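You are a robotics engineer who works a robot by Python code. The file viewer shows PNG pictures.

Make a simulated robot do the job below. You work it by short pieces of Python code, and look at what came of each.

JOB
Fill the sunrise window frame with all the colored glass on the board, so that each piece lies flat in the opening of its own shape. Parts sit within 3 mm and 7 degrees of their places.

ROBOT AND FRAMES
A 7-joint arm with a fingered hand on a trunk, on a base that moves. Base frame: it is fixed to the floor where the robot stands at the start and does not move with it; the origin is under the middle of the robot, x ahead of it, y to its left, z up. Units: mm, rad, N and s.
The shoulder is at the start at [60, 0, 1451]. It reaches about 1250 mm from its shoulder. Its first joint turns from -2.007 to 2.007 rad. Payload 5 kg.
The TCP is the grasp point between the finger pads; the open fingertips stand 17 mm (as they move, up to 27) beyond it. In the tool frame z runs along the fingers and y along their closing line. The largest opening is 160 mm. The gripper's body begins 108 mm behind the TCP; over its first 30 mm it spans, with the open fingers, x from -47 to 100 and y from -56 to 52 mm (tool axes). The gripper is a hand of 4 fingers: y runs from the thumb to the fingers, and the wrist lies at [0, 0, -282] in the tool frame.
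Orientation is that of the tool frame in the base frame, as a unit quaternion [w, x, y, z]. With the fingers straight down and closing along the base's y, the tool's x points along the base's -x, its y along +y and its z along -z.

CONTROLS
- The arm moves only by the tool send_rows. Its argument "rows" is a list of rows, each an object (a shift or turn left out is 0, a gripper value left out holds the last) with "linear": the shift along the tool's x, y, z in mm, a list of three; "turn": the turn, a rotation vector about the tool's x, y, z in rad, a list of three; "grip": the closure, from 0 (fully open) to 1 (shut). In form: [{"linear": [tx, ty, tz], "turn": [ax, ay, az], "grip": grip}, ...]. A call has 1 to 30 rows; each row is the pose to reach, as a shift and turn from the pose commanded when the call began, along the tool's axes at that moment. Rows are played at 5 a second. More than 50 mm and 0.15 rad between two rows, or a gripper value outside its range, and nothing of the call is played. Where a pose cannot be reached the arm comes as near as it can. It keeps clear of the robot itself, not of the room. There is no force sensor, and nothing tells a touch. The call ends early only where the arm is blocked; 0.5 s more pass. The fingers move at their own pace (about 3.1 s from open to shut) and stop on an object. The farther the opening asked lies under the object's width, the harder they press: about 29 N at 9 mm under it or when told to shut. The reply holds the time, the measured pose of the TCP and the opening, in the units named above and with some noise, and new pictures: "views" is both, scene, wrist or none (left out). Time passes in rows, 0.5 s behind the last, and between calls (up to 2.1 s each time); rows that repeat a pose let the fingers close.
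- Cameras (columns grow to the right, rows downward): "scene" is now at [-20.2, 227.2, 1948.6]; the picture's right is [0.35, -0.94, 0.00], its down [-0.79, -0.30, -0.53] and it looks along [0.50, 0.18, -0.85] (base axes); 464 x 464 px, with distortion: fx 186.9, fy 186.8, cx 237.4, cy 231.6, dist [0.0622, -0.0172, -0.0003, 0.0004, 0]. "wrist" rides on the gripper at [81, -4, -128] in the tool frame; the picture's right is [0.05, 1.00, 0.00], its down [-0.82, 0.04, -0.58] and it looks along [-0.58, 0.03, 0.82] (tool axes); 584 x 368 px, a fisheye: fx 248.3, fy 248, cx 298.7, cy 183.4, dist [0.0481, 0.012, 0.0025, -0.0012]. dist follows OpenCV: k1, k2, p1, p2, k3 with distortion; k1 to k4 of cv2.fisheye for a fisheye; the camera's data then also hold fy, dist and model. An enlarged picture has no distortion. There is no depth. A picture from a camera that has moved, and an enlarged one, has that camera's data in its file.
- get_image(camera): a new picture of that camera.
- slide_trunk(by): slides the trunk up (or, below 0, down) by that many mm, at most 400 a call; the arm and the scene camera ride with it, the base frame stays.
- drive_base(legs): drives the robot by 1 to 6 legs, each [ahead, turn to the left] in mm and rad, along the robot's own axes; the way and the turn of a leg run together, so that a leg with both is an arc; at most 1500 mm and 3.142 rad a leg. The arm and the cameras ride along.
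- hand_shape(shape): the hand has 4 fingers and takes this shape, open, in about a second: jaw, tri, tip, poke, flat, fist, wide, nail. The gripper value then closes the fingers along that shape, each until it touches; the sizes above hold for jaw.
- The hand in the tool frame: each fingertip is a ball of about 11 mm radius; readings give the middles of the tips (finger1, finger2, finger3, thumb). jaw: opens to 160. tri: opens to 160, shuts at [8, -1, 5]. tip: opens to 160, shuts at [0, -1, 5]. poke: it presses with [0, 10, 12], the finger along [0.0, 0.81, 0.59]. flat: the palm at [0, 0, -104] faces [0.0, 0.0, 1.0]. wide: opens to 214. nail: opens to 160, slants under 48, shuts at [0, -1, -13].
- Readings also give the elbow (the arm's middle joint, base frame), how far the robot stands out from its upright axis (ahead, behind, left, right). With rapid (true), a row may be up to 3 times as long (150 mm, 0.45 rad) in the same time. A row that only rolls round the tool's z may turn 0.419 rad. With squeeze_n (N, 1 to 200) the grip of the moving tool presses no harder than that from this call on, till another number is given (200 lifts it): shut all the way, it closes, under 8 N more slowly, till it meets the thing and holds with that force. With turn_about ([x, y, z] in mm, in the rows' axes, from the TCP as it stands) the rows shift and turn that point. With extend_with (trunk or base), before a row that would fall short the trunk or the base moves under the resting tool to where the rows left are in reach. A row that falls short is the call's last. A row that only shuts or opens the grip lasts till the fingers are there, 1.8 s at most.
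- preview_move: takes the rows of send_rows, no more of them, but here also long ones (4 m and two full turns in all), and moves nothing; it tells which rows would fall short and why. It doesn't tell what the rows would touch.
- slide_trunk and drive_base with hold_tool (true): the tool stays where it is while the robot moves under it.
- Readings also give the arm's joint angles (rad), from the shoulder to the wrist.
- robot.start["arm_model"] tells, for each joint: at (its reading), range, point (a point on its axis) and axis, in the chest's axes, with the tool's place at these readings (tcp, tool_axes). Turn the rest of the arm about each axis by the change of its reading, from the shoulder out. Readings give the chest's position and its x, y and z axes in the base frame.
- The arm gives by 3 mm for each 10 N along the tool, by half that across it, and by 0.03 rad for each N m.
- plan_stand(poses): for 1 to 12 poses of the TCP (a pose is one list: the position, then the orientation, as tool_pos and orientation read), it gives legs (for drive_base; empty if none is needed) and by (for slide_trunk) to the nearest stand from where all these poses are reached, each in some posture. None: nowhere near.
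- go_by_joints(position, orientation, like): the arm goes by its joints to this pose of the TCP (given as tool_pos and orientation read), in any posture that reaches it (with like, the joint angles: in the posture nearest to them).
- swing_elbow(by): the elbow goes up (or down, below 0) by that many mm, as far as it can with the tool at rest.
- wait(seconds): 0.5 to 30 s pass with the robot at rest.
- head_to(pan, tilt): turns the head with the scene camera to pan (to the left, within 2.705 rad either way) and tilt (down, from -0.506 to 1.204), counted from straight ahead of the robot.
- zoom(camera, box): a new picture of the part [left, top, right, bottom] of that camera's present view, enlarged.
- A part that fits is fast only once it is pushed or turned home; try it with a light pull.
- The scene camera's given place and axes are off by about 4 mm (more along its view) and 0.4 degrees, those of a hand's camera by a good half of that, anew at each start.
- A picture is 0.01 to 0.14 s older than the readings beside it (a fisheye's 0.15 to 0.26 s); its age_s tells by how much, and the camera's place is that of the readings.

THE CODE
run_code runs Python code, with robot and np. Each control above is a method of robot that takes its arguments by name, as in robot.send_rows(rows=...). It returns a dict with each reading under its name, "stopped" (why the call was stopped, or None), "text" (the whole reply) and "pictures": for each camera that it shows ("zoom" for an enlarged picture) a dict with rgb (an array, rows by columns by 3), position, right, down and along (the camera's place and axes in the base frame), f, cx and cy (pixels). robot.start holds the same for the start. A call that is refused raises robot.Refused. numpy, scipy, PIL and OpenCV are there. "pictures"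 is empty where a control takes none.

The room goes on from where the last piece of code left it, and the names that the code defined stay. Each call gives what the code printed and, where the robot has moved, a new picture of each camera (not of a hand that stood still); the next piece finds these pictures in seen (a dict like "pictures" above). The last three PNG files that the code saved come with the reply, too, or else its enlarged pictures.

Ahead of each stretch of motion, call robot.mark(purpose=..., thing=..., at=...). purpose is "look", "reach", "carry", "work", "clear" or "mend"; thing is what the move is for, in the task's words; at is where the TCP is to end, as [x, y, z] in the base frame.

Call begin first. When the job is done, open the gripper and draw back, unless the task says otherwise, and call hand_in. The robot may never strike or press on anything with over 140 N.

Request:
begin()

```text
The code runs in /workdir/runs/start0.
t: 0.0
tool_pos: [609.7, -33.4, 1012.4]
orientation: [0.001, -0.001, 1.0, 0.0]
opening: 160.0
shape: jaw
fingertips: [[30.5, 90.0, 6.8], [0.2, 89.8, 7.2], [-30.4, 89.6, 7.1], [0.6, -91.6, 4.0]]
joint angles: [0.169, 0.918, 0.129, 2.004, -0.415, 0.258, -1.257]
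elbow: [476.8, -64.1, 1720.2]
trunk travel left (down, up): [-806.0, 184.0]
robot x, y, heading: [0.1, -5.0, -0.001]
stands out: [670.0, 314.0, 366.0, 350.0]
chest position: [-19.8, -0.9, 1454.3]
chest axes: [[0.9999, 0.0, 0.0129], [0.0, 1.0, -0.0001], [-0.0129, 0.0001, 0.9999]]
head pan, tilt: [0.354, 1.019]
at 0 s; pictures: scene, wrist
```

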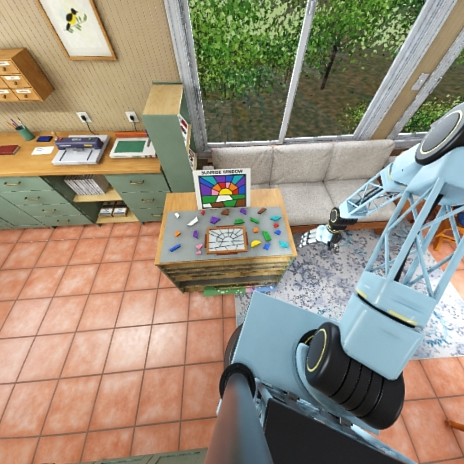

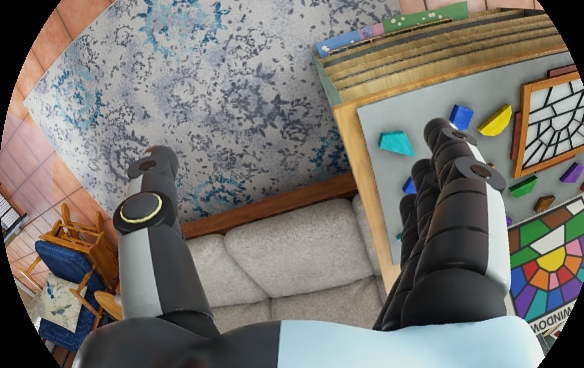

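```python
import json
print(robot.start.keys())
print(robot.start['text'])
print(robot.start['arm_model'])
for k,p in robot.start['pictures'].items():
    print(k,{a:(b if a!='rgb' else b.shape) for a,b in p.items()})
r=robot.zoom(camera='scene',box=[150,150,305,305])
print(r['text'])
print({a:(b if a!='rgb' else b.shape) for a,b in r['pictures']['zoom'].items()})
```

```text
dict_keys(['stopped', 'text', 't', 'tool_pos', 'orientation', 'opening', 'shape', 'fingertips', 'joint angles', 'elbow', 'trunk travel left (down, up)', 'robot x, y, heading', 'stands out', 'chest position', 'chest axes', 'head pan, tilt', 'pictures', 'arm_model'])
t: 0.0
tool_pos: [609.7, -33.4, 1012.4]
orientation: [0.001, -0.001, 1.0, 0.0]
opening: 160.0
shape: jaw
fingertips: [[30.5, 90.0, 6.8], [0.2, 89.8, 7.2], [-30.4, 89.6, 7.1], [0.6, -91.6, 4.0]]
joint angles: [0.169, 0.918, 0.129, 2.004, -0.415, 0.258, -1.257]
elbow: [476.8, -64.1, 1720.2]
trunk travel left (down, up): [-806.0, 184.0]
robot x, y, heading: [0.1, -5.0, -0.001]
stands out: [670.0, 314.0, 366.0, 350.0]
chest position: [-19.8, -0.9, 1454.3]
chest axes: [[0.9999, 0.0, 0.0129], [0.0, 1.0, -0.0001], [-0.0129, 0.0001, 0.9999]]
head pan, tilt: [0.354, 1.019]
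{'at': [0.1693, 0.91717, 0.1295, 2.00311, -0.41504, 0.25831, -1.25646], 'range': [[-1.95477, 1.95477], [-0.31416, 2.70526], [-2.56563, 2.56563], [0.03491, 2.56563], [-2.86234, 2.86234], [-2.00713, 2.00713], [-3.00197, 3.00197]], 'point': [[77.3, -0.1, -103.6], [78.6, -0.1, -3.6], [197.0, -20.1, 86.0], [499.3, -65.7, 260.6], [573.6, -58.8, 126.2], [642.3, -33.9, -178.5], [640.5, -33.9, -248.5]], 'axis': [[-0.0129, 0.0001, -0.9999], [0.1684, 0.9857, -0.0021], [0.7903, -0.1338, 0.5979], [0.0909, 0.9907, 0.1014], [0.2191, 0.0794, -0.9725], [-0.3085, 0.9512, 0.0082], [-0.0247, 0.0006, -0.9997]], 'slides': [False, False, False, False, False, False, False], 'tcp': [635.3, -33.7, -460.1], 'tool_axes': [[-0.9997, 0.0006, 0.0247], [0.0007, 1.0, 0.0006], [-0.0247, 0.0006, -0.9997]]}
scene {'position': array([ -20.2,  227.2, 1948.6]), 'right': array([ 0.3469, -0.9379,  0.0045]), 'down': array([-0.7924, -0.2956, -0.5336]), 'along': array([ 0.5018,  0.1815, -0.8457]), 'f': 186.9, 'cx': 237.4, 'cy': 231.6, 'fy': 186.8, 'dist': array([ 0.0622, -0.0172, -0.0003,  0.0004,  0.    ]), 'model': 'radial', 'age_s': 0.042, 'rgb': (464, 464, 3)}
wrist {'position': array([ 527.8,  -38.7, 1140.2]), 'right': array([-0.0499,  0.9988,  0.0022]), 'down': array([0.8158, 0.0395, 0.5771]), 'along': array([ 0.5762,  0.0307, -0.8167]), 'f': 248.3, 'cx': 298.7, 'cy': 183.4, 'fy': 248.0, 'dist': array([ 0.0481,  0.012 ,  0.0025, -0.0012]), 'model': 'fisheye', 'age_s': 0.168, 'rgb': (368, 584, 3)}
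3.02 times; it has an f, cx and cy of its own
{'position': array([ -20.2,  227.2, 1948.6]), 'right': array([ 0.3469, -0.9379,  0.0045]), 'down': array([-0.7924, -0.2956, -0.5336]), 'along': array([ 0.5018,  0.1815, -0.8457]), 'f': 565.0, 'cx': 261.1, 'cy': 244.0, 'age_s': 0.042, 'rgb': (464, 464, 3)}
at 0 s; pictures: 002_zoom.png
```

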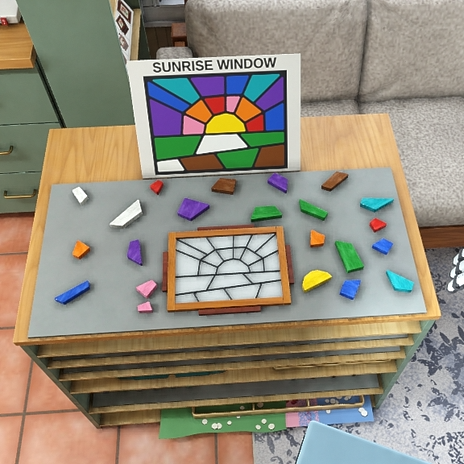

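```python
from PIL import Image
import cv2, os
print(os.getcwd())
Z={}
for n,b in dict(frame=[190,205,267,282],card=[190,160,267,237],left=[155,195,232,272],right=[222,195,299,272]).items():
    r=robot.zoom(camera='scene',box=b); Z[n]=r['pictures']['zoom']; print(r['text'])
for n in ['frame','left','right']:
    Image.fromarray(Z[n]['rgb']).resize((928,928),Image.LANCZOS).save(n+'.png')
```

```text
/workdir/runs/start0
6.05 times; it has an f, cx and cy of its own
6.05 times; it has an f, cx and cy of its own
6.04 times; it has an f, cx and cy of its own
6.04 times; it has an f, cx and cy of its own
at 0 s; pictures: frame.png, left.png, right.png
```

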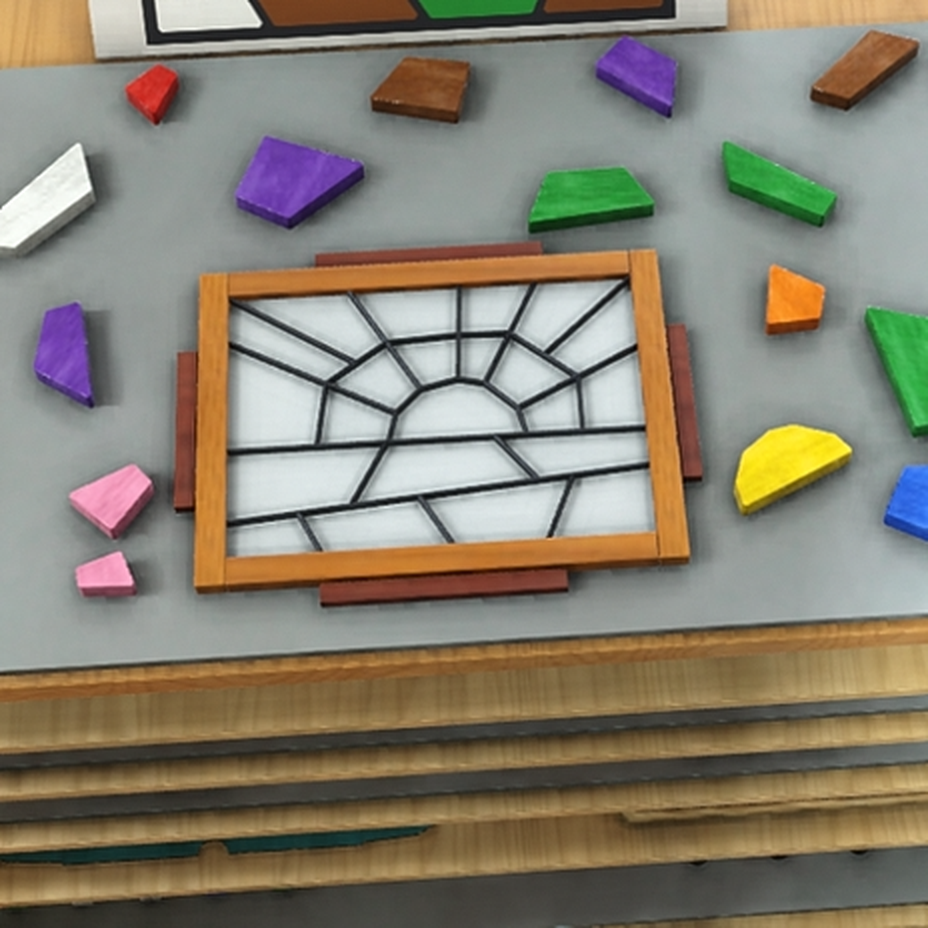

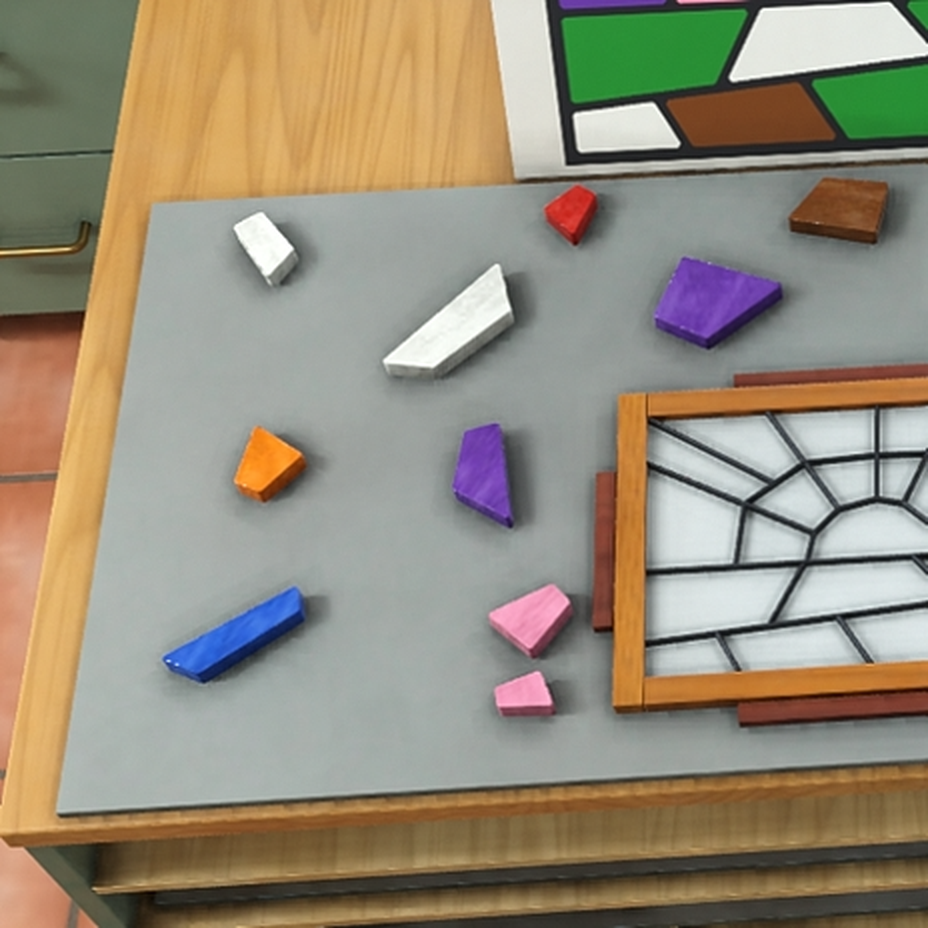

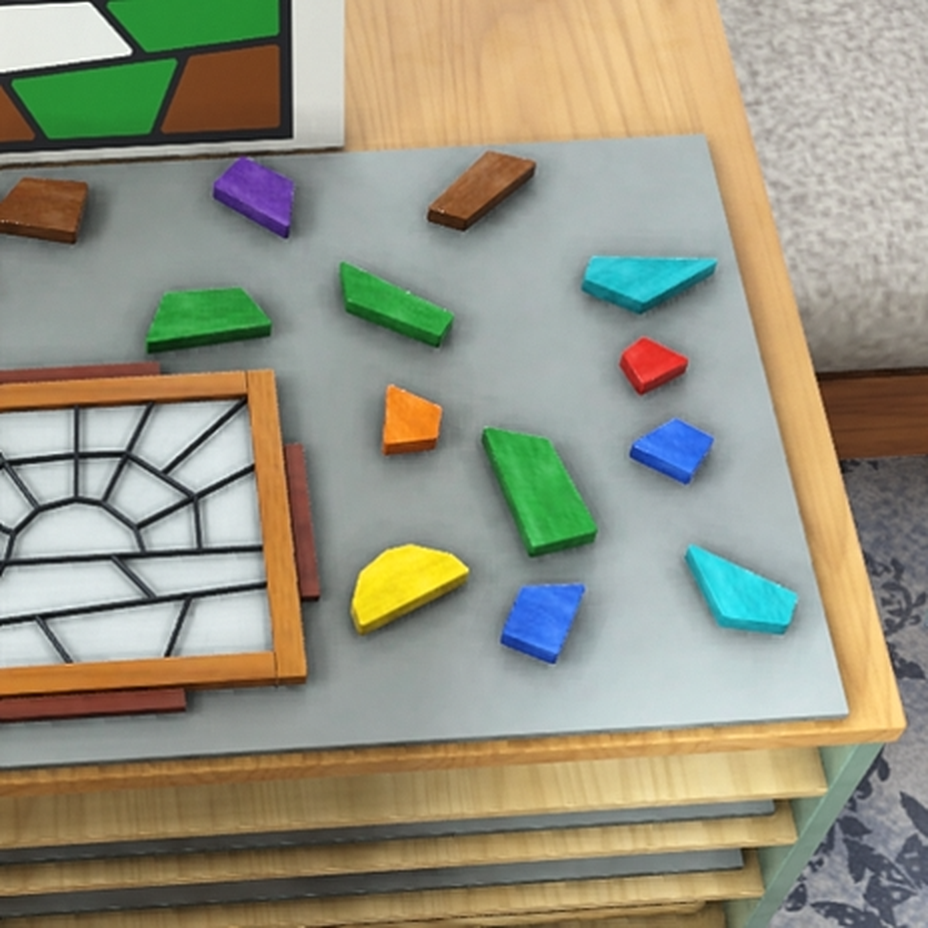

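```python
Image.fromarray(Z['card']['rgb']).resize((928,928),Image.LANCZOS).save('card.png')
r=robot.zoom(camera='wrist',box=[370,40,584,254]); Z['w0']=r['pictures']['zoom']; print(r['text'], {a:(b if a!='rgb' else b.shape) for a,b in Z['w0'].items()})
im=Image.fromarray(Z['w0']['rgb']); im.resize((im.width*2,im.height*2),Image.LANCZOS).save('w0.png')
im=Image.fromarray(robot.start['pictures']['wrist']['rgb']); im.resize((im.width*2,im.height*2),Image.LANCZOS).save('w0full.png')
```

```text
0.90 times; it has an f, cx and cy of its own {'position': array([ 527.8,  -38.7, 1140.2]), 'right': array([-0.0499,  0.9988,  0.0022]), 'down': array([0.8158, 0.0395, 0.5771]), 'along': array([ 0.5762,  0.0307, -0.8167]), 'f': 223.3, 'cx': 105.0, 'cy': 478.7, 'age_s': 0.168, 'rgb': (584, 584, 3)}
at 0 s; pictures: card.png, w0.png, w0full.png
```

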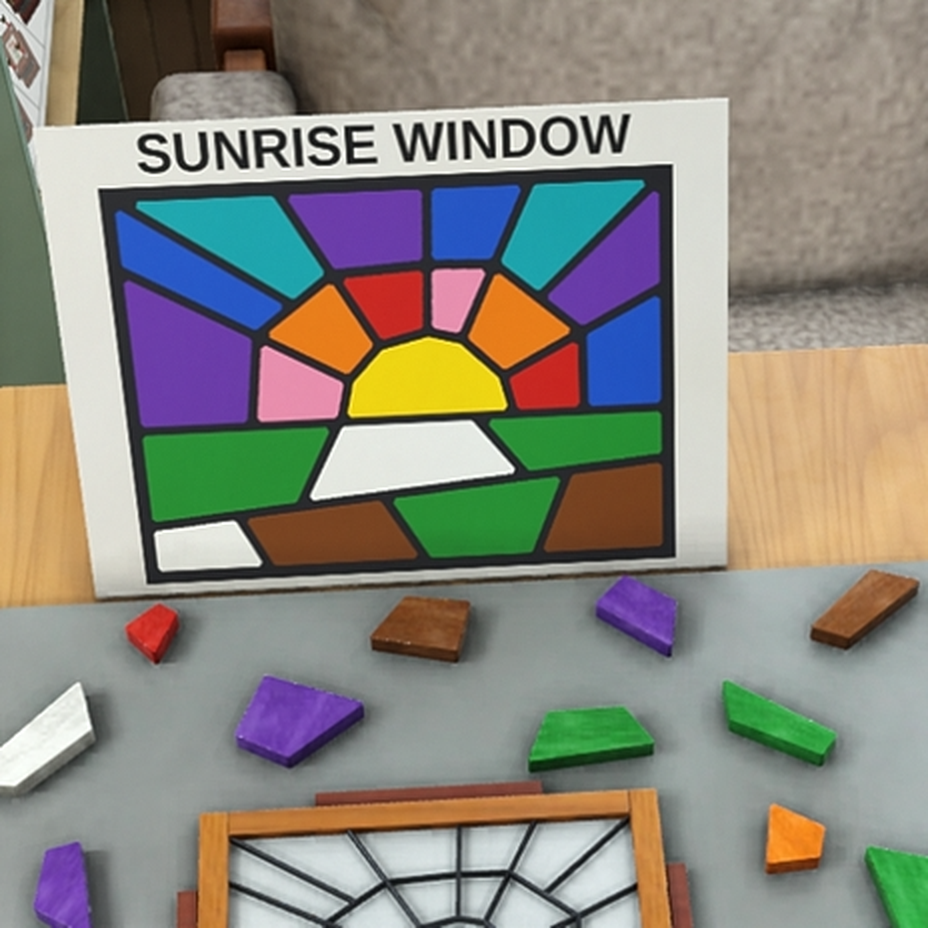

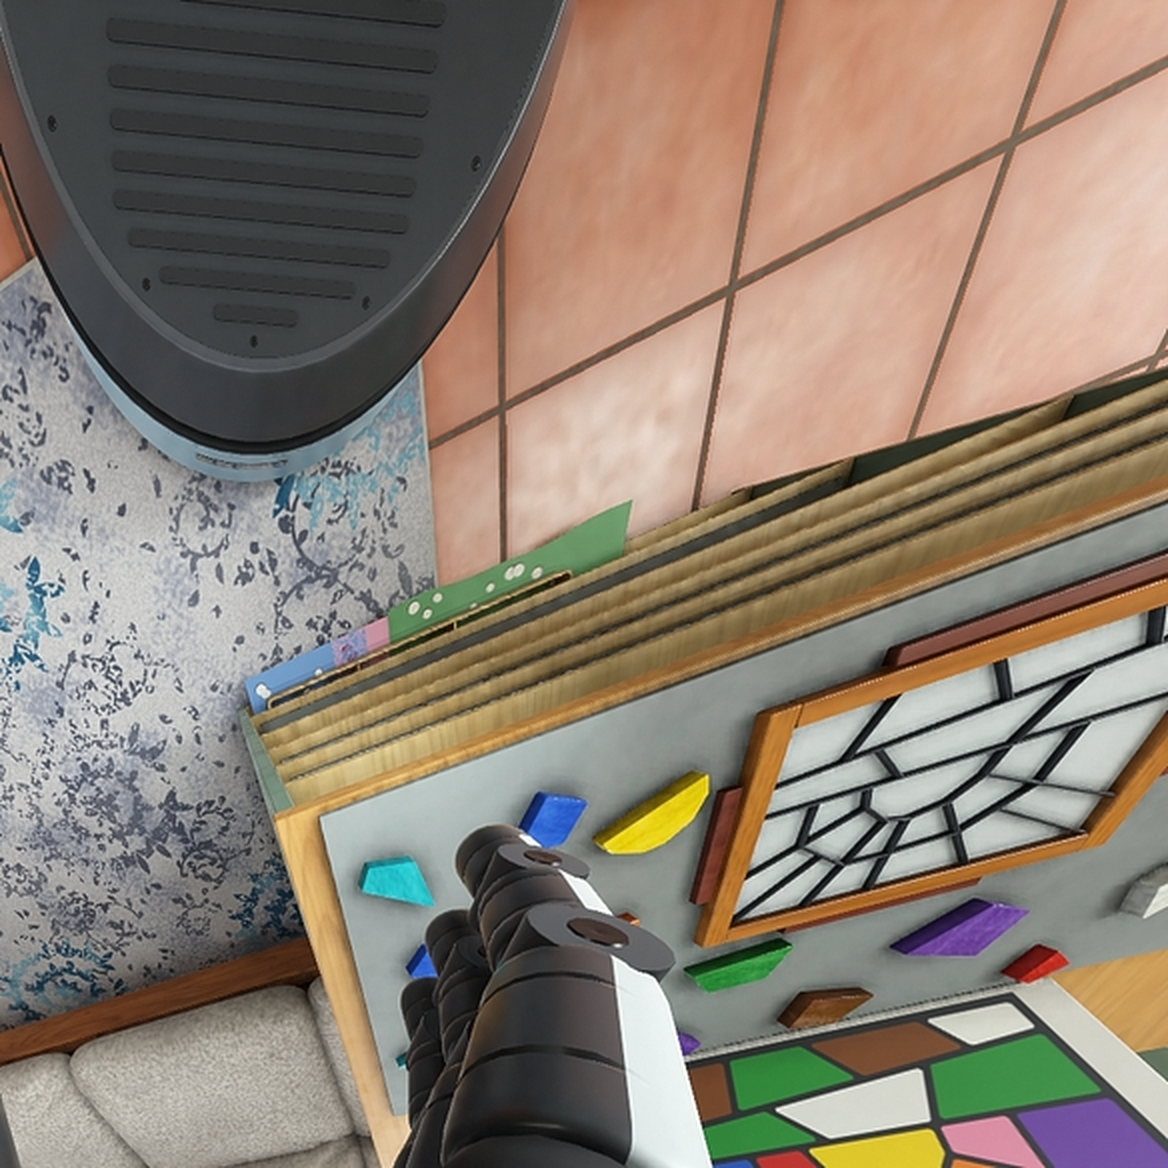

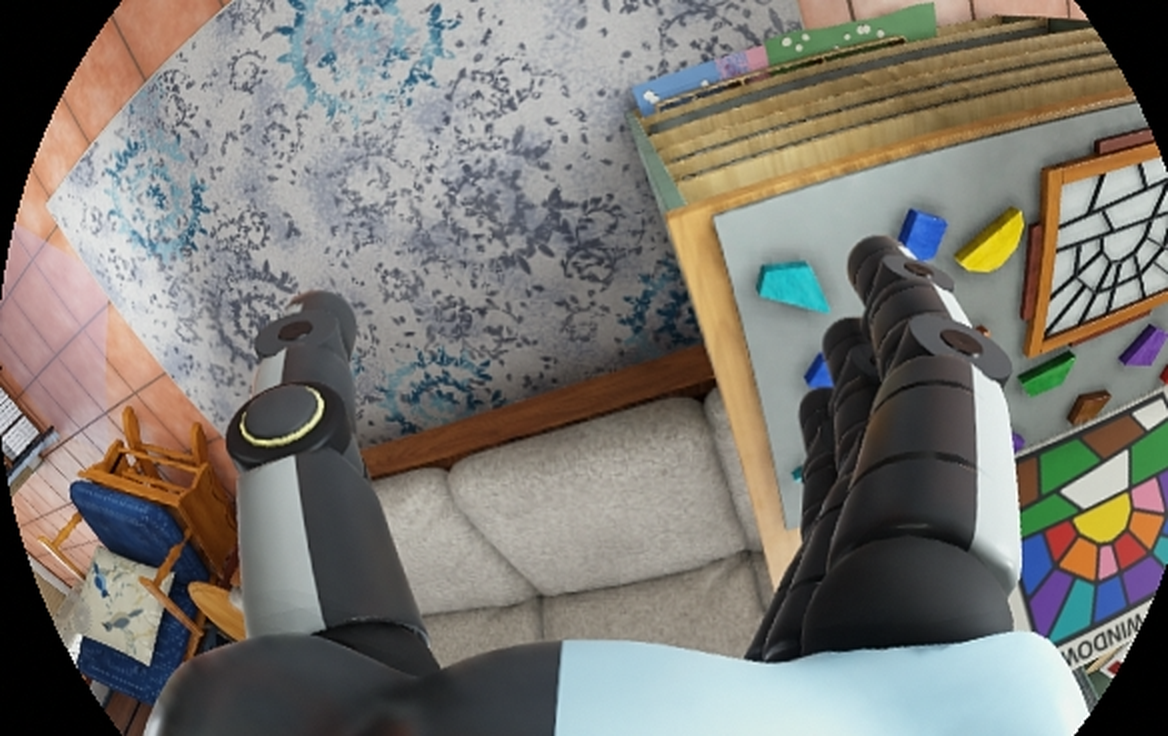

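```python
def ray(p,uv):
    uv=np.atleast_2d(np.array(uv,float))
    fy=p.get('fy',p['f'])
    K=np.array([[p['f'],0,p['cx']],[0,fy,p['cy']],[0,0,1]])
    if p.get('model')=='fisheye':
        xd=(uv[:,0]-p['cx'])/p['f']; yd=(uv[:,1]-p['cy'])/fy
        td=np.hypot(xd,yd); t=td.copy(); k=p['dist']
        for _ in range(20):
            f=t*(1+k[0]*t**2+k[1]*t**4+k[2]*t**6+k[3]*t**8)-td
            t-=f/(1+3*k[0]*t**2+5*k[1]*t**4+7*k[2]*t**6+9*k[3]*t**8)
        s=np.sin(t)/np.maximum(td,1e-9)
        d=np.c_[xd*s,yd*s,np.cos(t)]
    elif p.get('model')=='radial':
        n=cv2.undistortPoints(uv.reshape(-1,1,2),K,np.array(p['dist'])).reshape(-1,2)
        d=np.c_[n,np.ones(len(n))]
    else:
        d=np.c_[(uv[:,0]-p['cx'])/p['f'],(uv[:,1]-p['cy'])/fy,np.ones(len(uv))]
    R=np.array([p['right'],p['down'],p['along']])
    d=d@R
    return d/np.linalg.norm(d,axis=1,keepdims=True)
def proj(p,X):
    X=np.atleast_2d(np.array(X,float))
    R=np.array([p['right'],p['down'],p['along']])
    c=(X-p['position'])@R.T
    fy=p.get('fy',p['f'])
    if p.get('model')=='fisheye':
        r=np.hypot(c[:,0],c[:,1]); t=np.arctan2(r,c[:,2]); k=p['dist']
        td=t*(1+k[0]*t**2+k[1]*t**4+k[2]*t**6+k[3]*t**8)
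        s=td/np.maximum(r,1e-9)
        return np.c_[p['cx']+p['f']*c[:,0]*s,p['cy']+fy*c[:,1]*s]
    x=c[:,0]/c[:,2]; y=c[:,1]/c[:,2]
    if p.get('model')=='radial':
        k1,k2,p1,p2,k3=p['dist']; r2=x*x+y*y; g=1+k1*r2+k2*r2**2+k3*r2**3
        x,y=x*g+2*p1*x*y+p2*(r2+2*x*x), y*g+p1*(r2+2*y*y)+2*p2*x*y
    return np.c_[p['cx']+p['f']*x,p['cy']+fy*y]
def onz(p,uv,z):
    d=ray(p,uv); t=(z-p['position'][2])/d[:,2]
    return p['position']+d*t[:,None]
def tri(obs):
    A=np.zeros((3,3)); b=np.zeros(3); L=[]
    for p,uv in obs:
        d=ray(p,uv)[0]; M=np.eye(3)-np.outer(d,d); A+=M; b+=M@p['position']; L.append((M,p['position']))
    X=np.linalg.solve(A,b)
    return X,[float(np.linalg.norm(M@(X-o))) for M,o in L]
h=lambda u,v:[(u+.5)/2-.5,(v+.5)/2-.5]
print('board corner',tri([(Z['right'],h(848,713)),(Z['w0'],h(321,815))]))
print('table corner',tri([(Z['right'],h(905,727)),(Z['w0'],h(274,814))]))
print('frame corner nr',tri([(Z['frame'],h(689,556)),(Z['w0'],h(757,714))]))
print('frame corner fr',tri([(Z['frame'],h(656,250)),(Z['w0'],h(703,947))]))
print('teal tip',tri([(Z['right'],h(692,545)),(Z['w0'],h(433,906))]))
print('sun top',tri([(Z['frame'],h(459,379)),(Z['w0'],h(917,816))]))
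```

```text
board corner (array([640.87070913,  60.34204127, 766.16035365]), [0.11569405491391968, 0.11569405491397909])
table corner (array([647.80152292,  24.46497805, 754.27827329]), [2.473468093113903, 2.4734680931139987])
frame corner nr (array([550.33402979, 360.08557296, 774.4951458 ]), [0.011536995527536363, 0.011536995527601401])
frame corner fr (array([741.01361956, 446.21843077, 783.93215397]), [2.0327209742011547, 2.032720974201251])
teal tip (array([709.91156858, 171.94194883, 783.60033595]), [2.095383161350188, 2.095383161350203])
sun top (array([610.10823867, 525.94065292, 786.74041643]), [2.2032654368552347, 2.203265436855202])
at 0 s; pictures: none, as the robot has not moved
```

```python
def rect(p,z,org,ex,W,H,s=2.0,interp=cv2.INTER_CUBIC):
    # top view: picture right = ex, picture up = ey ; org at the picture's centre
    ex=np.array([ex[0],ex[1],0.]); ex/=np.linalg.norm(ex); ey=np.array([-ex[1],ex[0],0])
    u=(np.arange(int(W*s))-(int(W*s)-1)/2)/s; v=-(np.arange(int(H*s))-(int(H*s)-1)/2)/s
    U,V=np.meshgrid(u,v)
    X=np.array([org[0],org[1],z])+U[...,None]*ex+V[...,None]*ey
    uv=proj(p,X.reshape(-1,3)).reshape(*U.shape,2).astype(np.float32)
    im=cv2.remap(p['rgb'],uv[...,0],uv[...,1],interp,borderValue=0)
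    m=(uv[...,0]>=1)&(uv[...,0]<=p['rgb'].shape[1]-2)&(uv[...,1]>=1)&(uv[...,1]<=p['rgb'].shape[0]-2)
    return im,m
bc=[onz(Z['right'],h(848,713),766)[0],onz(Z['right'],h(706,135),766)[0],onz(Z['left'],h(153,204),766)[0],onz(Z['left'],h(58,813),766)[0]]
print(np.round(bc,1))
fc=[onz(Z['frame'],h(*q),778)[0] for q in [(689,556),(656,250),(200,274),(194,586)]]
print(np.round(fc,1)); print([np.linalg.norm(fc[i]-fc[(i+1)%4]) for i in range(4)],[np.linalg.norm(bc[i]-bc[(i+1)%4]) for i in range(4)])
ex=bc[0]-bc[3]; ex/=np.linalg.norm(ex); print(ex,np.arctan2(ex[1],ex[0]))
org=np.mean(bc,0); print(org)
out=None
for n in ['left','right','frame']:
    im,m=rect(Z[n],776,org,ex,900,460,s=1.6)
    if out is None: out=im.copy()
    else: out[m]=im[m]
Image.fromarray(out).save('top.png')
print('table corners',onz(Z['right'],h(905,727),762),onz(Z['left'],h(0,838),762))
```

```text
[[ 640.8   60.3  766. ]
 [1035.   237.1  766. ]
 [ 662.3 1064.5  766. ]
 [ 268.3  884.5  766. ]]
[[548.6 359.7 778. ]
 [742.5 447.1 778. ]
 [626.6 706.  778. ]
 [432.2 617.9 778. ]]
[np.float64(212.61634933490134), np.float64(283.6589978099327), np.float64(213.4347118197366), np.float64(283.2140331737316)] [np.float64(432.0227551680639), np.float64(907.4531421104248), np.float64(433.21000497759053), np.float64(904.5246744504045)]
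[ 0.41188625 -0.91123527  0.        ] -1.1462732334740928
[651.61561354 561.60267771 766.        ]
table corners [[645.76161036  27.07278076 762.        ]] [[245.10385746 908.76007148 762.        ]]
at 0 s; pictures: top.png
```

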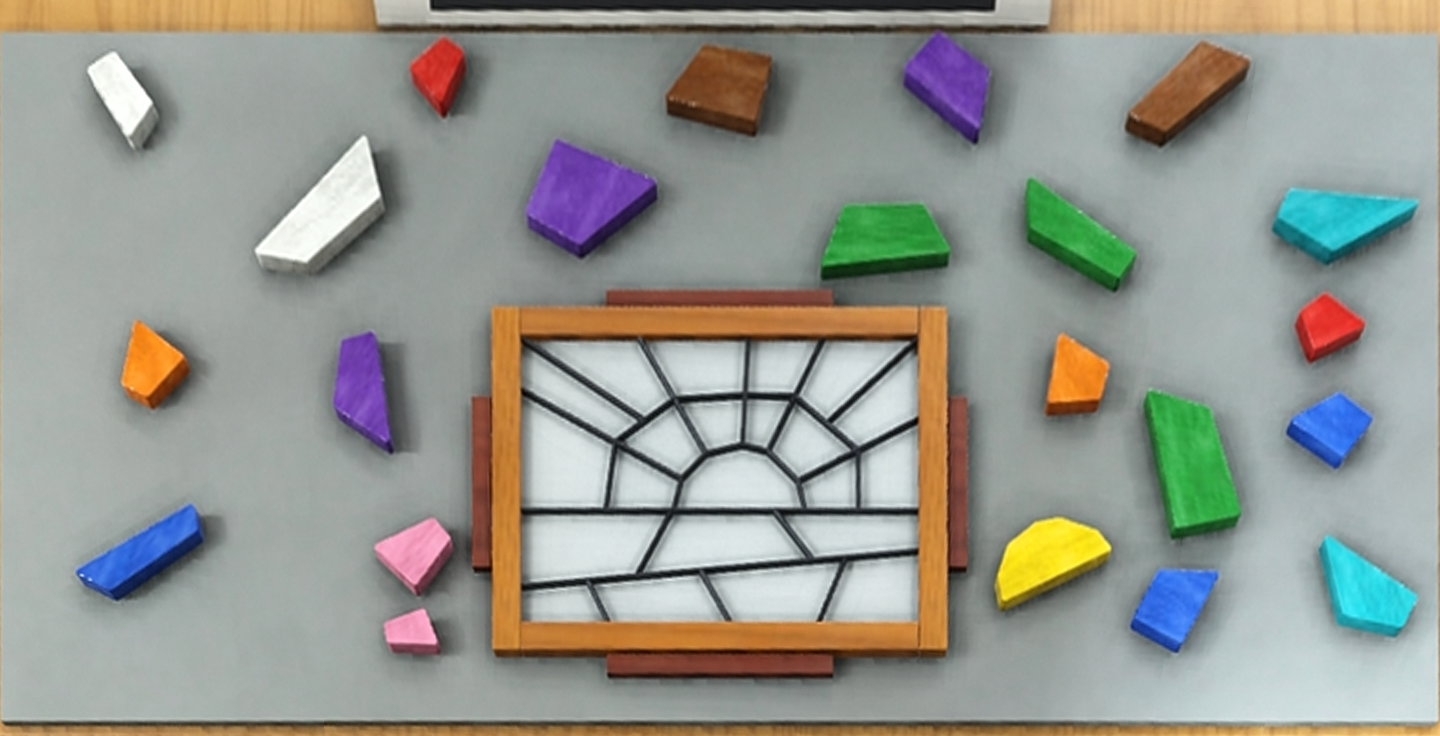

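```python
EX=np.array([ex[0],ex[1],0]); EY=np.array([-ex[1],ex[0],0]); O=np.array([org[0],org[1],0])
def toB(X): X=np.atleast_2d(X); return np.c_[(X-O)@EX,(X-O)@EY,X[:,2]]
def frB(B): B=np.atleast_2d(np.array(B,float)); return O+B[:,:1]*EX+B[:,1:2]*EY+np.c_[0*B[:,0],0*B[:,0],B[:,2]]
bl=onz(Z['card'],h(95,598),766); br=onz(Z['card'],h(727,567),766); print(toB(bl),toB(br))
for uv,b in [(h(33,128),bl),(h(728,98),br)]:
    d=ray(Z['card'],uv)[0]; p0=Z['card']['position']; t=((b[0]-p0)@EX)/(d@EX); print('top',toB(p0+t*d))
S0=robot.start['pictures']['scene']
r=robot.zoom(camera='scene',box=[190,260,300,370]); Z['low']=r['pictures']['zoom']
Image.fromarray(Z['low']['rgb']).resize((928,928),Image.LANCZOS).save('low.png')
for z in [50,100,200,300]: print(z,onz(Z['w0'],h(238,482),z),onz(Z['w0'],h(250,440),z), toB(onz(Z['w0'],h(632,501),z)), toB(onz(S0,[204,296],z)))
print(toB([[0,0,0]]),toB(onz(Z['right'],h(905,727),762)))
```

```text
[[-216.29978186  222.08987427  766.        ]] [[207.0265371  220.55683824 766.        ]]
top [[-216.29978186  381.17092583 1021.60590408]]
top [[ 207.0265371   370.23239005 1030.50747423]]
50 [[302.22854348  -0.53723003  50.        ]] [[253.17962583  15.03711929  50.        ]] [[-261.2649082  -277.92739073   50.        ]] [[-258.03507637 -277.6082924    50.        ]]
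100 [[312.57395976  -2.28749466 100.        ]] [[265.7745797   12.57256603 100.        ]] [[-226.53348598 -281.69523996  100.        ]] [[-250.50207908 -290.04665895  100.        ]]
200 [[333.26479231  -5.78802392 200.        ]] [[290.96448744   7.64345951 200.        ]] [[-157.07064152 -289.23093841  200.        ]] [[-235.43608449 -314.92339204  200.        ]]
300 [[353.95562487  -9.28855317 300.        ]] [[316.15439517   2.71435299 300.        ]] [[ -87.60779707 -296.76663685  300.        ]] [[-220.3700899  -339.80012514  300.        ]]
[[ 243.36065208 -825.09155155    0.        ]] [[ 484.67131039 -225.49989128  762.        ]]
at 0 s; pictures: low.png
```

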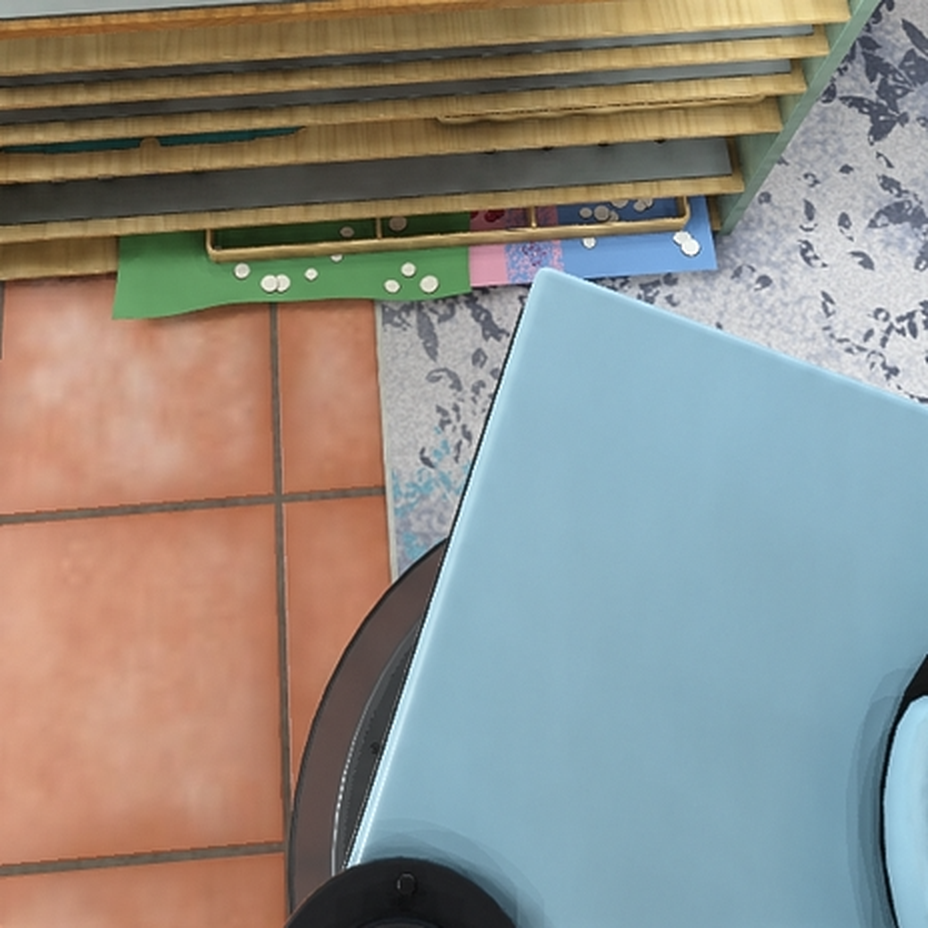

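```python
from scipy.spatial.transform import Rotation as Rot
from scipy.optimize import least_squares
AM=robot.start['arm_model']
Q0=np.array(AM['at']); PT=np.array(AM['point']); AX=np.array(AM['axis']); AX/=np.linalg.norm(AX,axis=1,keepdims=True); RG=np.array(AM['range'])
def fk(q):
    R=np.eye(3); t=np.zeros(3); pts=[]
    for i in range(7):
        pts.append(R@PT[i]+t)
        Ri=Rot.from_rotvec(AX[i]*(q[i]-Q0[i])).as_matrix()
        t=t+R@(PT[i]-Ri@PT[i]); R=R@Ri
    return R@np.array(AM['tcp'])+t, R@np.array(AM['tool_axes']).T, np.array(pts)
print(fk(Q0)[:2])
def Rdown(a):
    # a: heading (base frame) of the tool's y axis
    y=np.array([np.cos(a),np.sin(a),0]); z=np.array([0,0,-1.]); return np.c_[np.cross(y,z),y,z]
def quat(R):
    q=Rot.from_matrix(R).as_quat(); return [float(q[3]),float(q[0]),float(q[1]),float(q[2])]
def q2R(q): return Rot.from_quat([q[1],q[2],q[3],q[0]]).as_matrix()
print(np.linalg.norm(PT[3]-PT[1]),np.linalg.norm(PT[5]-PT[3]))
pts=[(-375,170),(-400,0),(-365,-115),(290,175),(385,95),(400,-140),(0,-70),(0,180)]
poses=[list(map(float,frB([[x,y,790]])[0]))+quat(Rdown(np.pi/2+0.424)) for x,y in pts]
r=robot.plan_stand(poses=poses); print(r['text'])
for bx in [0,80,160]:
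  for dz in [0,-150,-250]:
    sh=np.array([bx,-640+58,1451+dz])
    print(bx,dz,[int(np.linalg.norm(np.array([x,y,1070])-sh)) for x,y in pts])
```

```text
(array([ 635.3,  -33.7, -460.1]), array([[-9.997e-01,  7.000e-04, -2.470e-02],
       [ 6.000e-04,  1.000e+00,  6.000e-04],
       [ 2.470e-02,  6.000e-04, -9.997e-01]]))
501.09229688750963 462.8920500505491
legs: [[0.0, 1.107], [335.4, 0.0], [0.0, -1.107]]
by: -200.0
0 0 [922, 802, 704, 895, 867, 707, 638, 851]
0 -150 [871, 743, 636, 842, 812, 639, 561, 796]
0 -250 [850, 718, 607, 821, 789, 610, 528, 773]
80 0 [957, 845, 749, 873, 834, 665, 643, 855]
80 -150 [908, 788, 685, 818, 777, 592, 567, 800]
80 -250 [888, 765, 658, 796, 753, 561, 534, 777]
160 0 [998, 893, 799, 857, 808, 630, 657, 866]
160 -150 [951, 840, 739, 802, 749, 553, 584, 812]
160 -250 [932, 818, 714, 779, 725, 519, 552, 789]
at 0 s; pictures: scene, wrist
```

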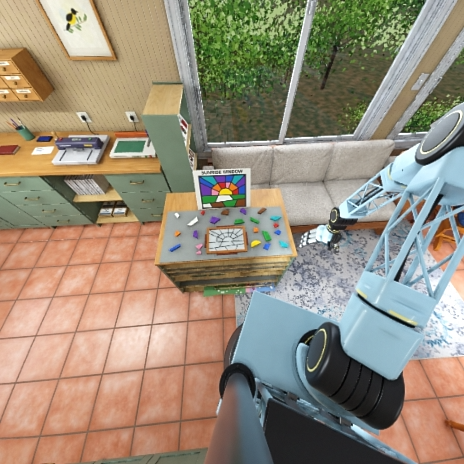

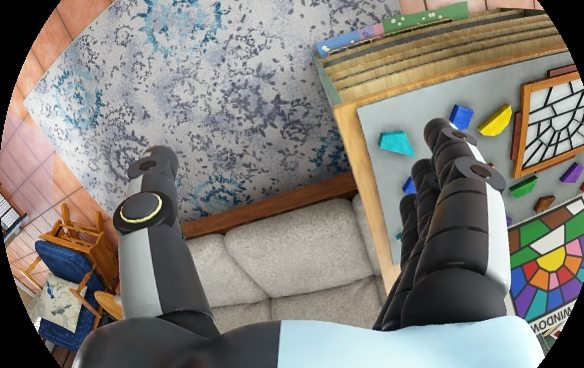

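```python
import pickle, time
def tiles(cam_p, pts3, size=76, step=60, camera='scene'):
    uv=proj(cam_p,pts3); lo=uv.min(0)-2; hi=uv.max(0)+2; out=[]
    nx=max(1,int(np.ceil((hi[0]-lo[0]-size)/step))+1); ny=max(1,int(np.ceil((hi[1]-lo[1]-size)/step))+1)
    xs=np.linspace(lo[0],hi[0]-size,nx) if nx>1 else [(lo[0]+hi[0]-size)/2]
    ys=np.linspace(lo[1],hi[1]-size,ny) if ny>1 else [(lo[1]+hi[1]-size)/2]
    for y in ys:
        for x in xs:
            out.append(robot.zoom(camera=camera,box=[int(x),int(y),int(x)+size,int(y)+size])['pictures']['zoom'])
    return out
BC=frB([[-455,-220,766],[455,-220,766],[455,220,780],[-455,220,780]])
T0=tiles(seen['scene'],BC,step=40); print(len(T0))
tgt=frB([[30,-650,0]])[0]; d=tgt[:2]-np.array([0.1,-5.0]); a=np.arctan2(d[1],d[0]); hd=np.arctan2(EY[1],EY[0])
print(tgt,a,np.linalg.norm(d),hd)
tcp_end=tgt+610*EY+30*EX; tcp_end[2]=1012
robot.mark(purpose='reach',thing='the board with the colored glass',at=[float(v) for v in tcp_end])
r=robot.drive_base(legs=[[0,float(a)],[float(np.linalg.norm(d)),0],[0,float(hd-a)]]); print(r['text'])
```

```text
3
[ 71.66927705 266.5395543    0.        ] 1.3130886250864766 280.81291097002776 0.4245230933208039
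t: 8.4
tool_pos: [646.8, 484.4, 1012.1]
orientation: [0.0, -0.2, 0.98, 0.001]
opening: 160.0
shape: jaw
fingertips: [[30.0, 90.8, 6.8], [0.4, 90.3, 5.5], [-30.5, 90.0, 6.1], [0.6, -91.6, 4.0]]
joint angles: [0.237, 0.897, 0.15, 2.042, -0.428, 0.23, -1.292]
elbow: [539.7, 374.0, 1731.1]
trunk travel left (down, up): [-806.0, 184.0]
robot x, y, heading: [72.6, 273.2, 0.408]
stands out: [670.0, 310.0, 410.0, 350.0]
chest position: [61.6, 301.8, 1454.4]
chest axes: [[0.9186, 0.3952, 0.0], [-0.3951, 0.9184, -0.0214], [-0.0084, 0.0196, 0.9998]]
head pan, tilt: [0.354, 1.019]
at 8 s; pictures: scene, wrist, 011_zoom.png, 012_zoom.png, 013_zoom.png
```

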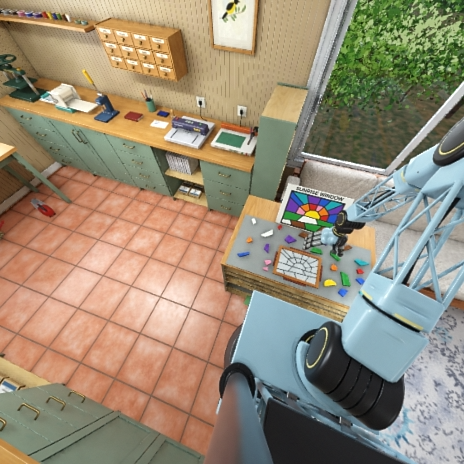

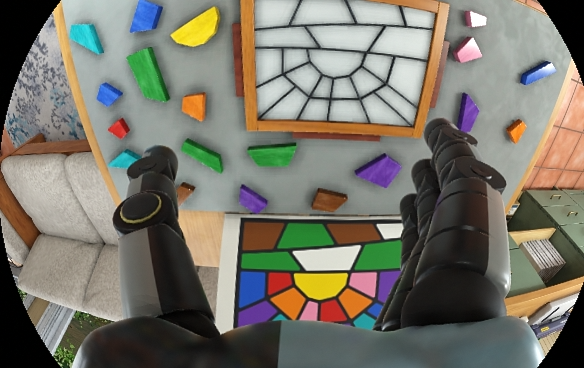

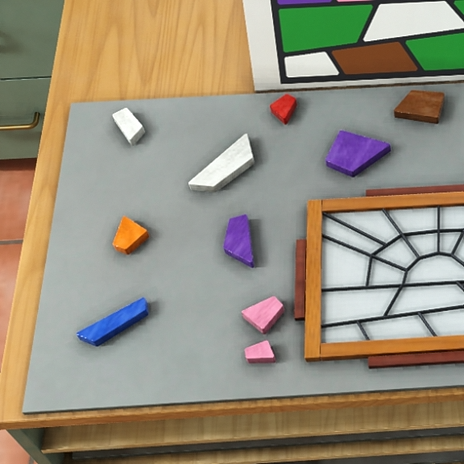

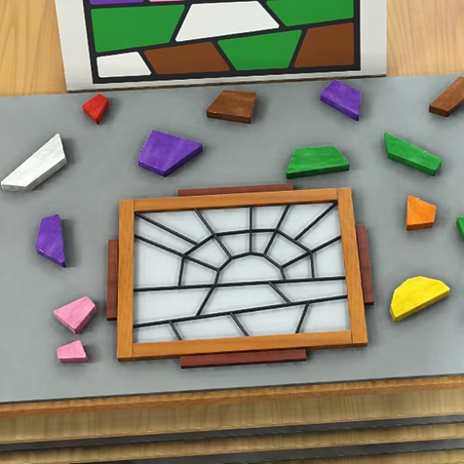

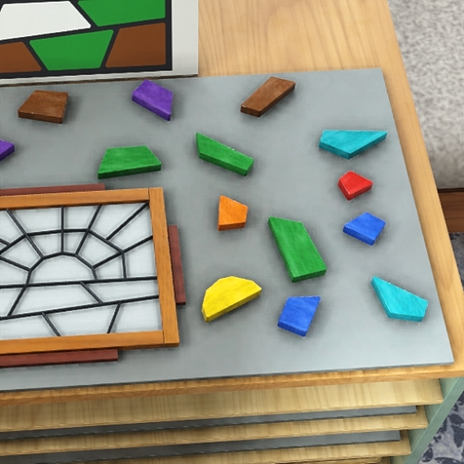

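```python
p=seen['scene']; d=frB([[0,-20,770]])[0]-p['position']; pan=np.arctan2(d[1],d[0])-0.408; tilt=np.arctan2(-d[2],np.hypot(d[0],d[1])); print(p['position'],pan,tilt)
robot.mark(purpose='look',thing='the frame and the colored glass',at=[646.8,484.4,1012.1])
r=robot.head_to(pan=float(pan),tilt=float(min(tilt,1.2))); print(r['text']); S1=r['pictures']['scene']
T1=tiles(S1,BC,step=40); print(len(T1))
W1full=robot.get_image(camera='wrist')['pictures']['wrist']
print({a:(b if a!='rgb' else b.shape) for a,b in W1full.items()})
r=robot.zoom(camera='wrist',box=[230,0,460,150]); p=r['pictures']['zoom']; print(r['text'],{a:(b if a!='rgb' else b.shape) for a,b in p.items()})
W1frame=p
def mosaic(T,z,org,W,H,s):
    out=None
    for p in T:
        im,m=rect(p,z,org,EX,W,H,s=s)
        dist=cv2.distanceTransform(np.pad(m,1).astype(np.uint8),cv2.DIST_L2,3)[1:-1,1:-1]*m
        if out is None: out=im.copy(); best=dist
        else:
            k=dist>best; out[k]=im[k]; best=np.maximum(best,dist)
    return out
Image.fromarray(mosaic(T1,776,O,920,460,1.6)).save('top1.png')
Image.fromarray(p['rgb']).resize((p['rgb'].shape[1]*2,p['rgb'].shape[0]*2),Image.LANCZOS).save('w1.png')
```

```text
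[ -28.4  521.2 1943.4] -0.35943532355765223 1.0567675126573304
t: 9.9
tool_pos: [646.8, 485.5, 1012.7]
orientation: [-0.001, -0.2, 0.98, 0.001]
opening: 160.0
shape: jaw
fingertips: [[30.0, 90.8, 6.8], [0.4, 90.3, 5.5], [-30.5, 90.0, 6.1], [0.6, -91.6, 4.0]]
joint angles: [0.237, 0.895, 0.152, 2.042, -0.428, 0.232, -1.292]
elbow: [535.8, 371.1, 1726.6]
trunk travel left (down, up): [-806.0, 184.0]
robot x, y, heading: [72.6, 273.2, 0.408]
stands out: [670.0, 310.0, 354.0, 350.0]
chest position: [61.9, 301.3, 1454.4]
chest axes: [[0.9186, 0.3952, -0.0001], [-0.3951, 0.9184, -0.0209], [-0.0082, 0.0193, 0.9998]]
head pan, tilt: [-0.36, 1.056]
6
{'position': array([ 574. ,  448.5, 1141.3]), 'right': array([-0.438 ,  0.899 ,  0.0019]), 'down': array([0.7341, 0.3564, 0.5779]), 'along': array([ 0.5188,  0.2545, -0.8162]), 'f': 248.3, 'cx': 298.7, 'cy': 183.4, 'fy': 248.0, 'dist': array([ 0.0481,  0.012 ,  0.0025, -0.0012]), 'model': 'fisheye', 'age_s': 0.165, 'rgb': (368, 584, 3)}
1.91 times; it has an f, cx and cy of its own {'position': array([ 574. ,  448.5, 1141.3]), 'right': array([-0.438 ,  0.899 ,  0.0019]), 'down': array([0.7341, 0.3564, 0.5779]), 'along': array([ 0.5188,  0.2545, -0.8162]), 'f': 474.2, 'cx': 159.3, 'cy': 565.9, 'age_s': 0.165, 'rgb': (584, 584, 3)}
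at 10 s; pictures: scene, wrist, top1.png, w1.png
```

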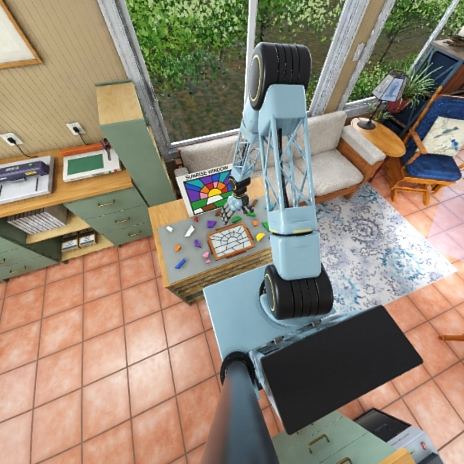

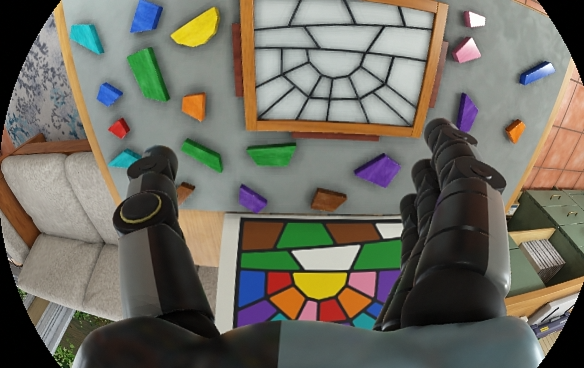

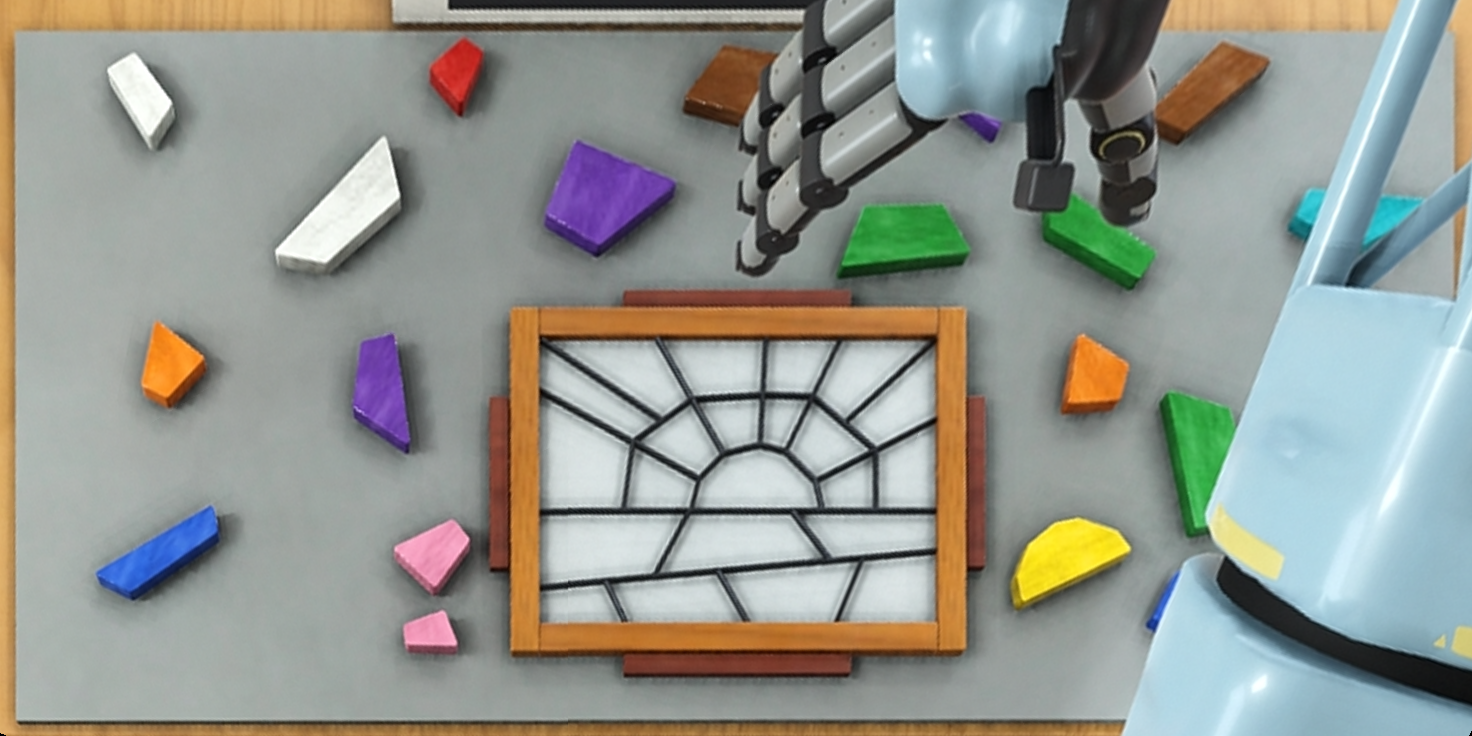

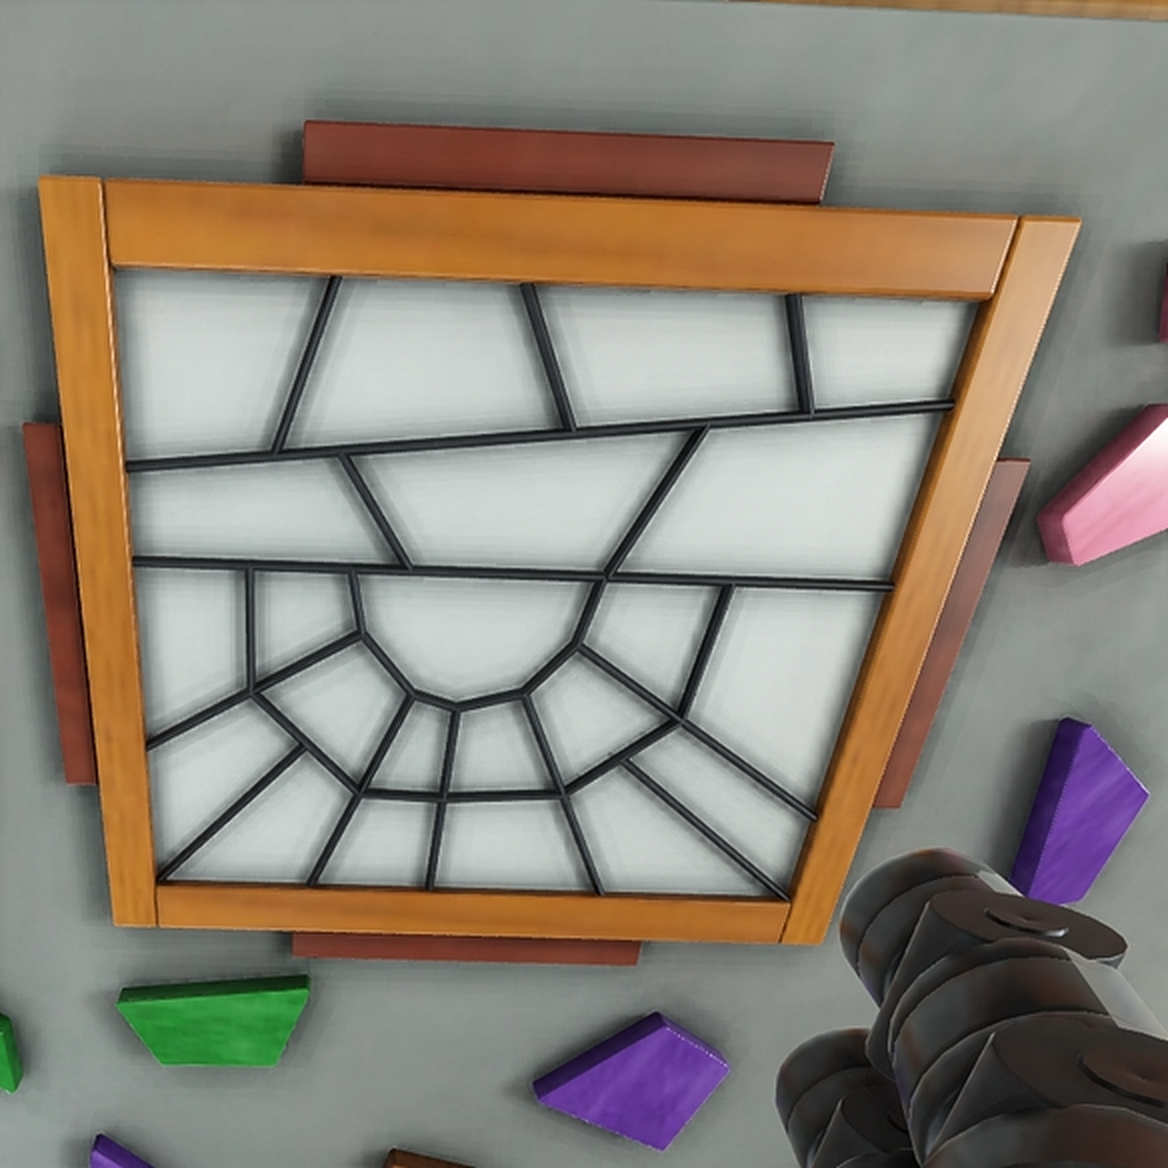

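```python
def zoomw(box):
    r=robot.zoom(camera='wrist',box=[int(b) for b in box]); return r['pictures']['zoom']
def save(im,name,k=1):
    im=Image.fromarray(im) if isinstance(im,np.ndarray) else im
    if k!=1: im=im.resize((int(im.width*k),int(im.height*k)),Image.LANCZOS)
    im.save(name)
a=zoomw([370,40,450,120]); b=zoomw([160,0,230,70]); c=zoomw([335,130,410,205])
for n,p in zip('abc',[a,b,c]):
    print(p['f'],p['cx'],p['cy']); save(p['rgb'],n+'.png',2)
```

```text
1264.0 -379.0 917.4
1217.7 924.8 1189.8
1744.2 -256.9 412.9
at 10 s; pictures: a.png, b.png, c.png
```

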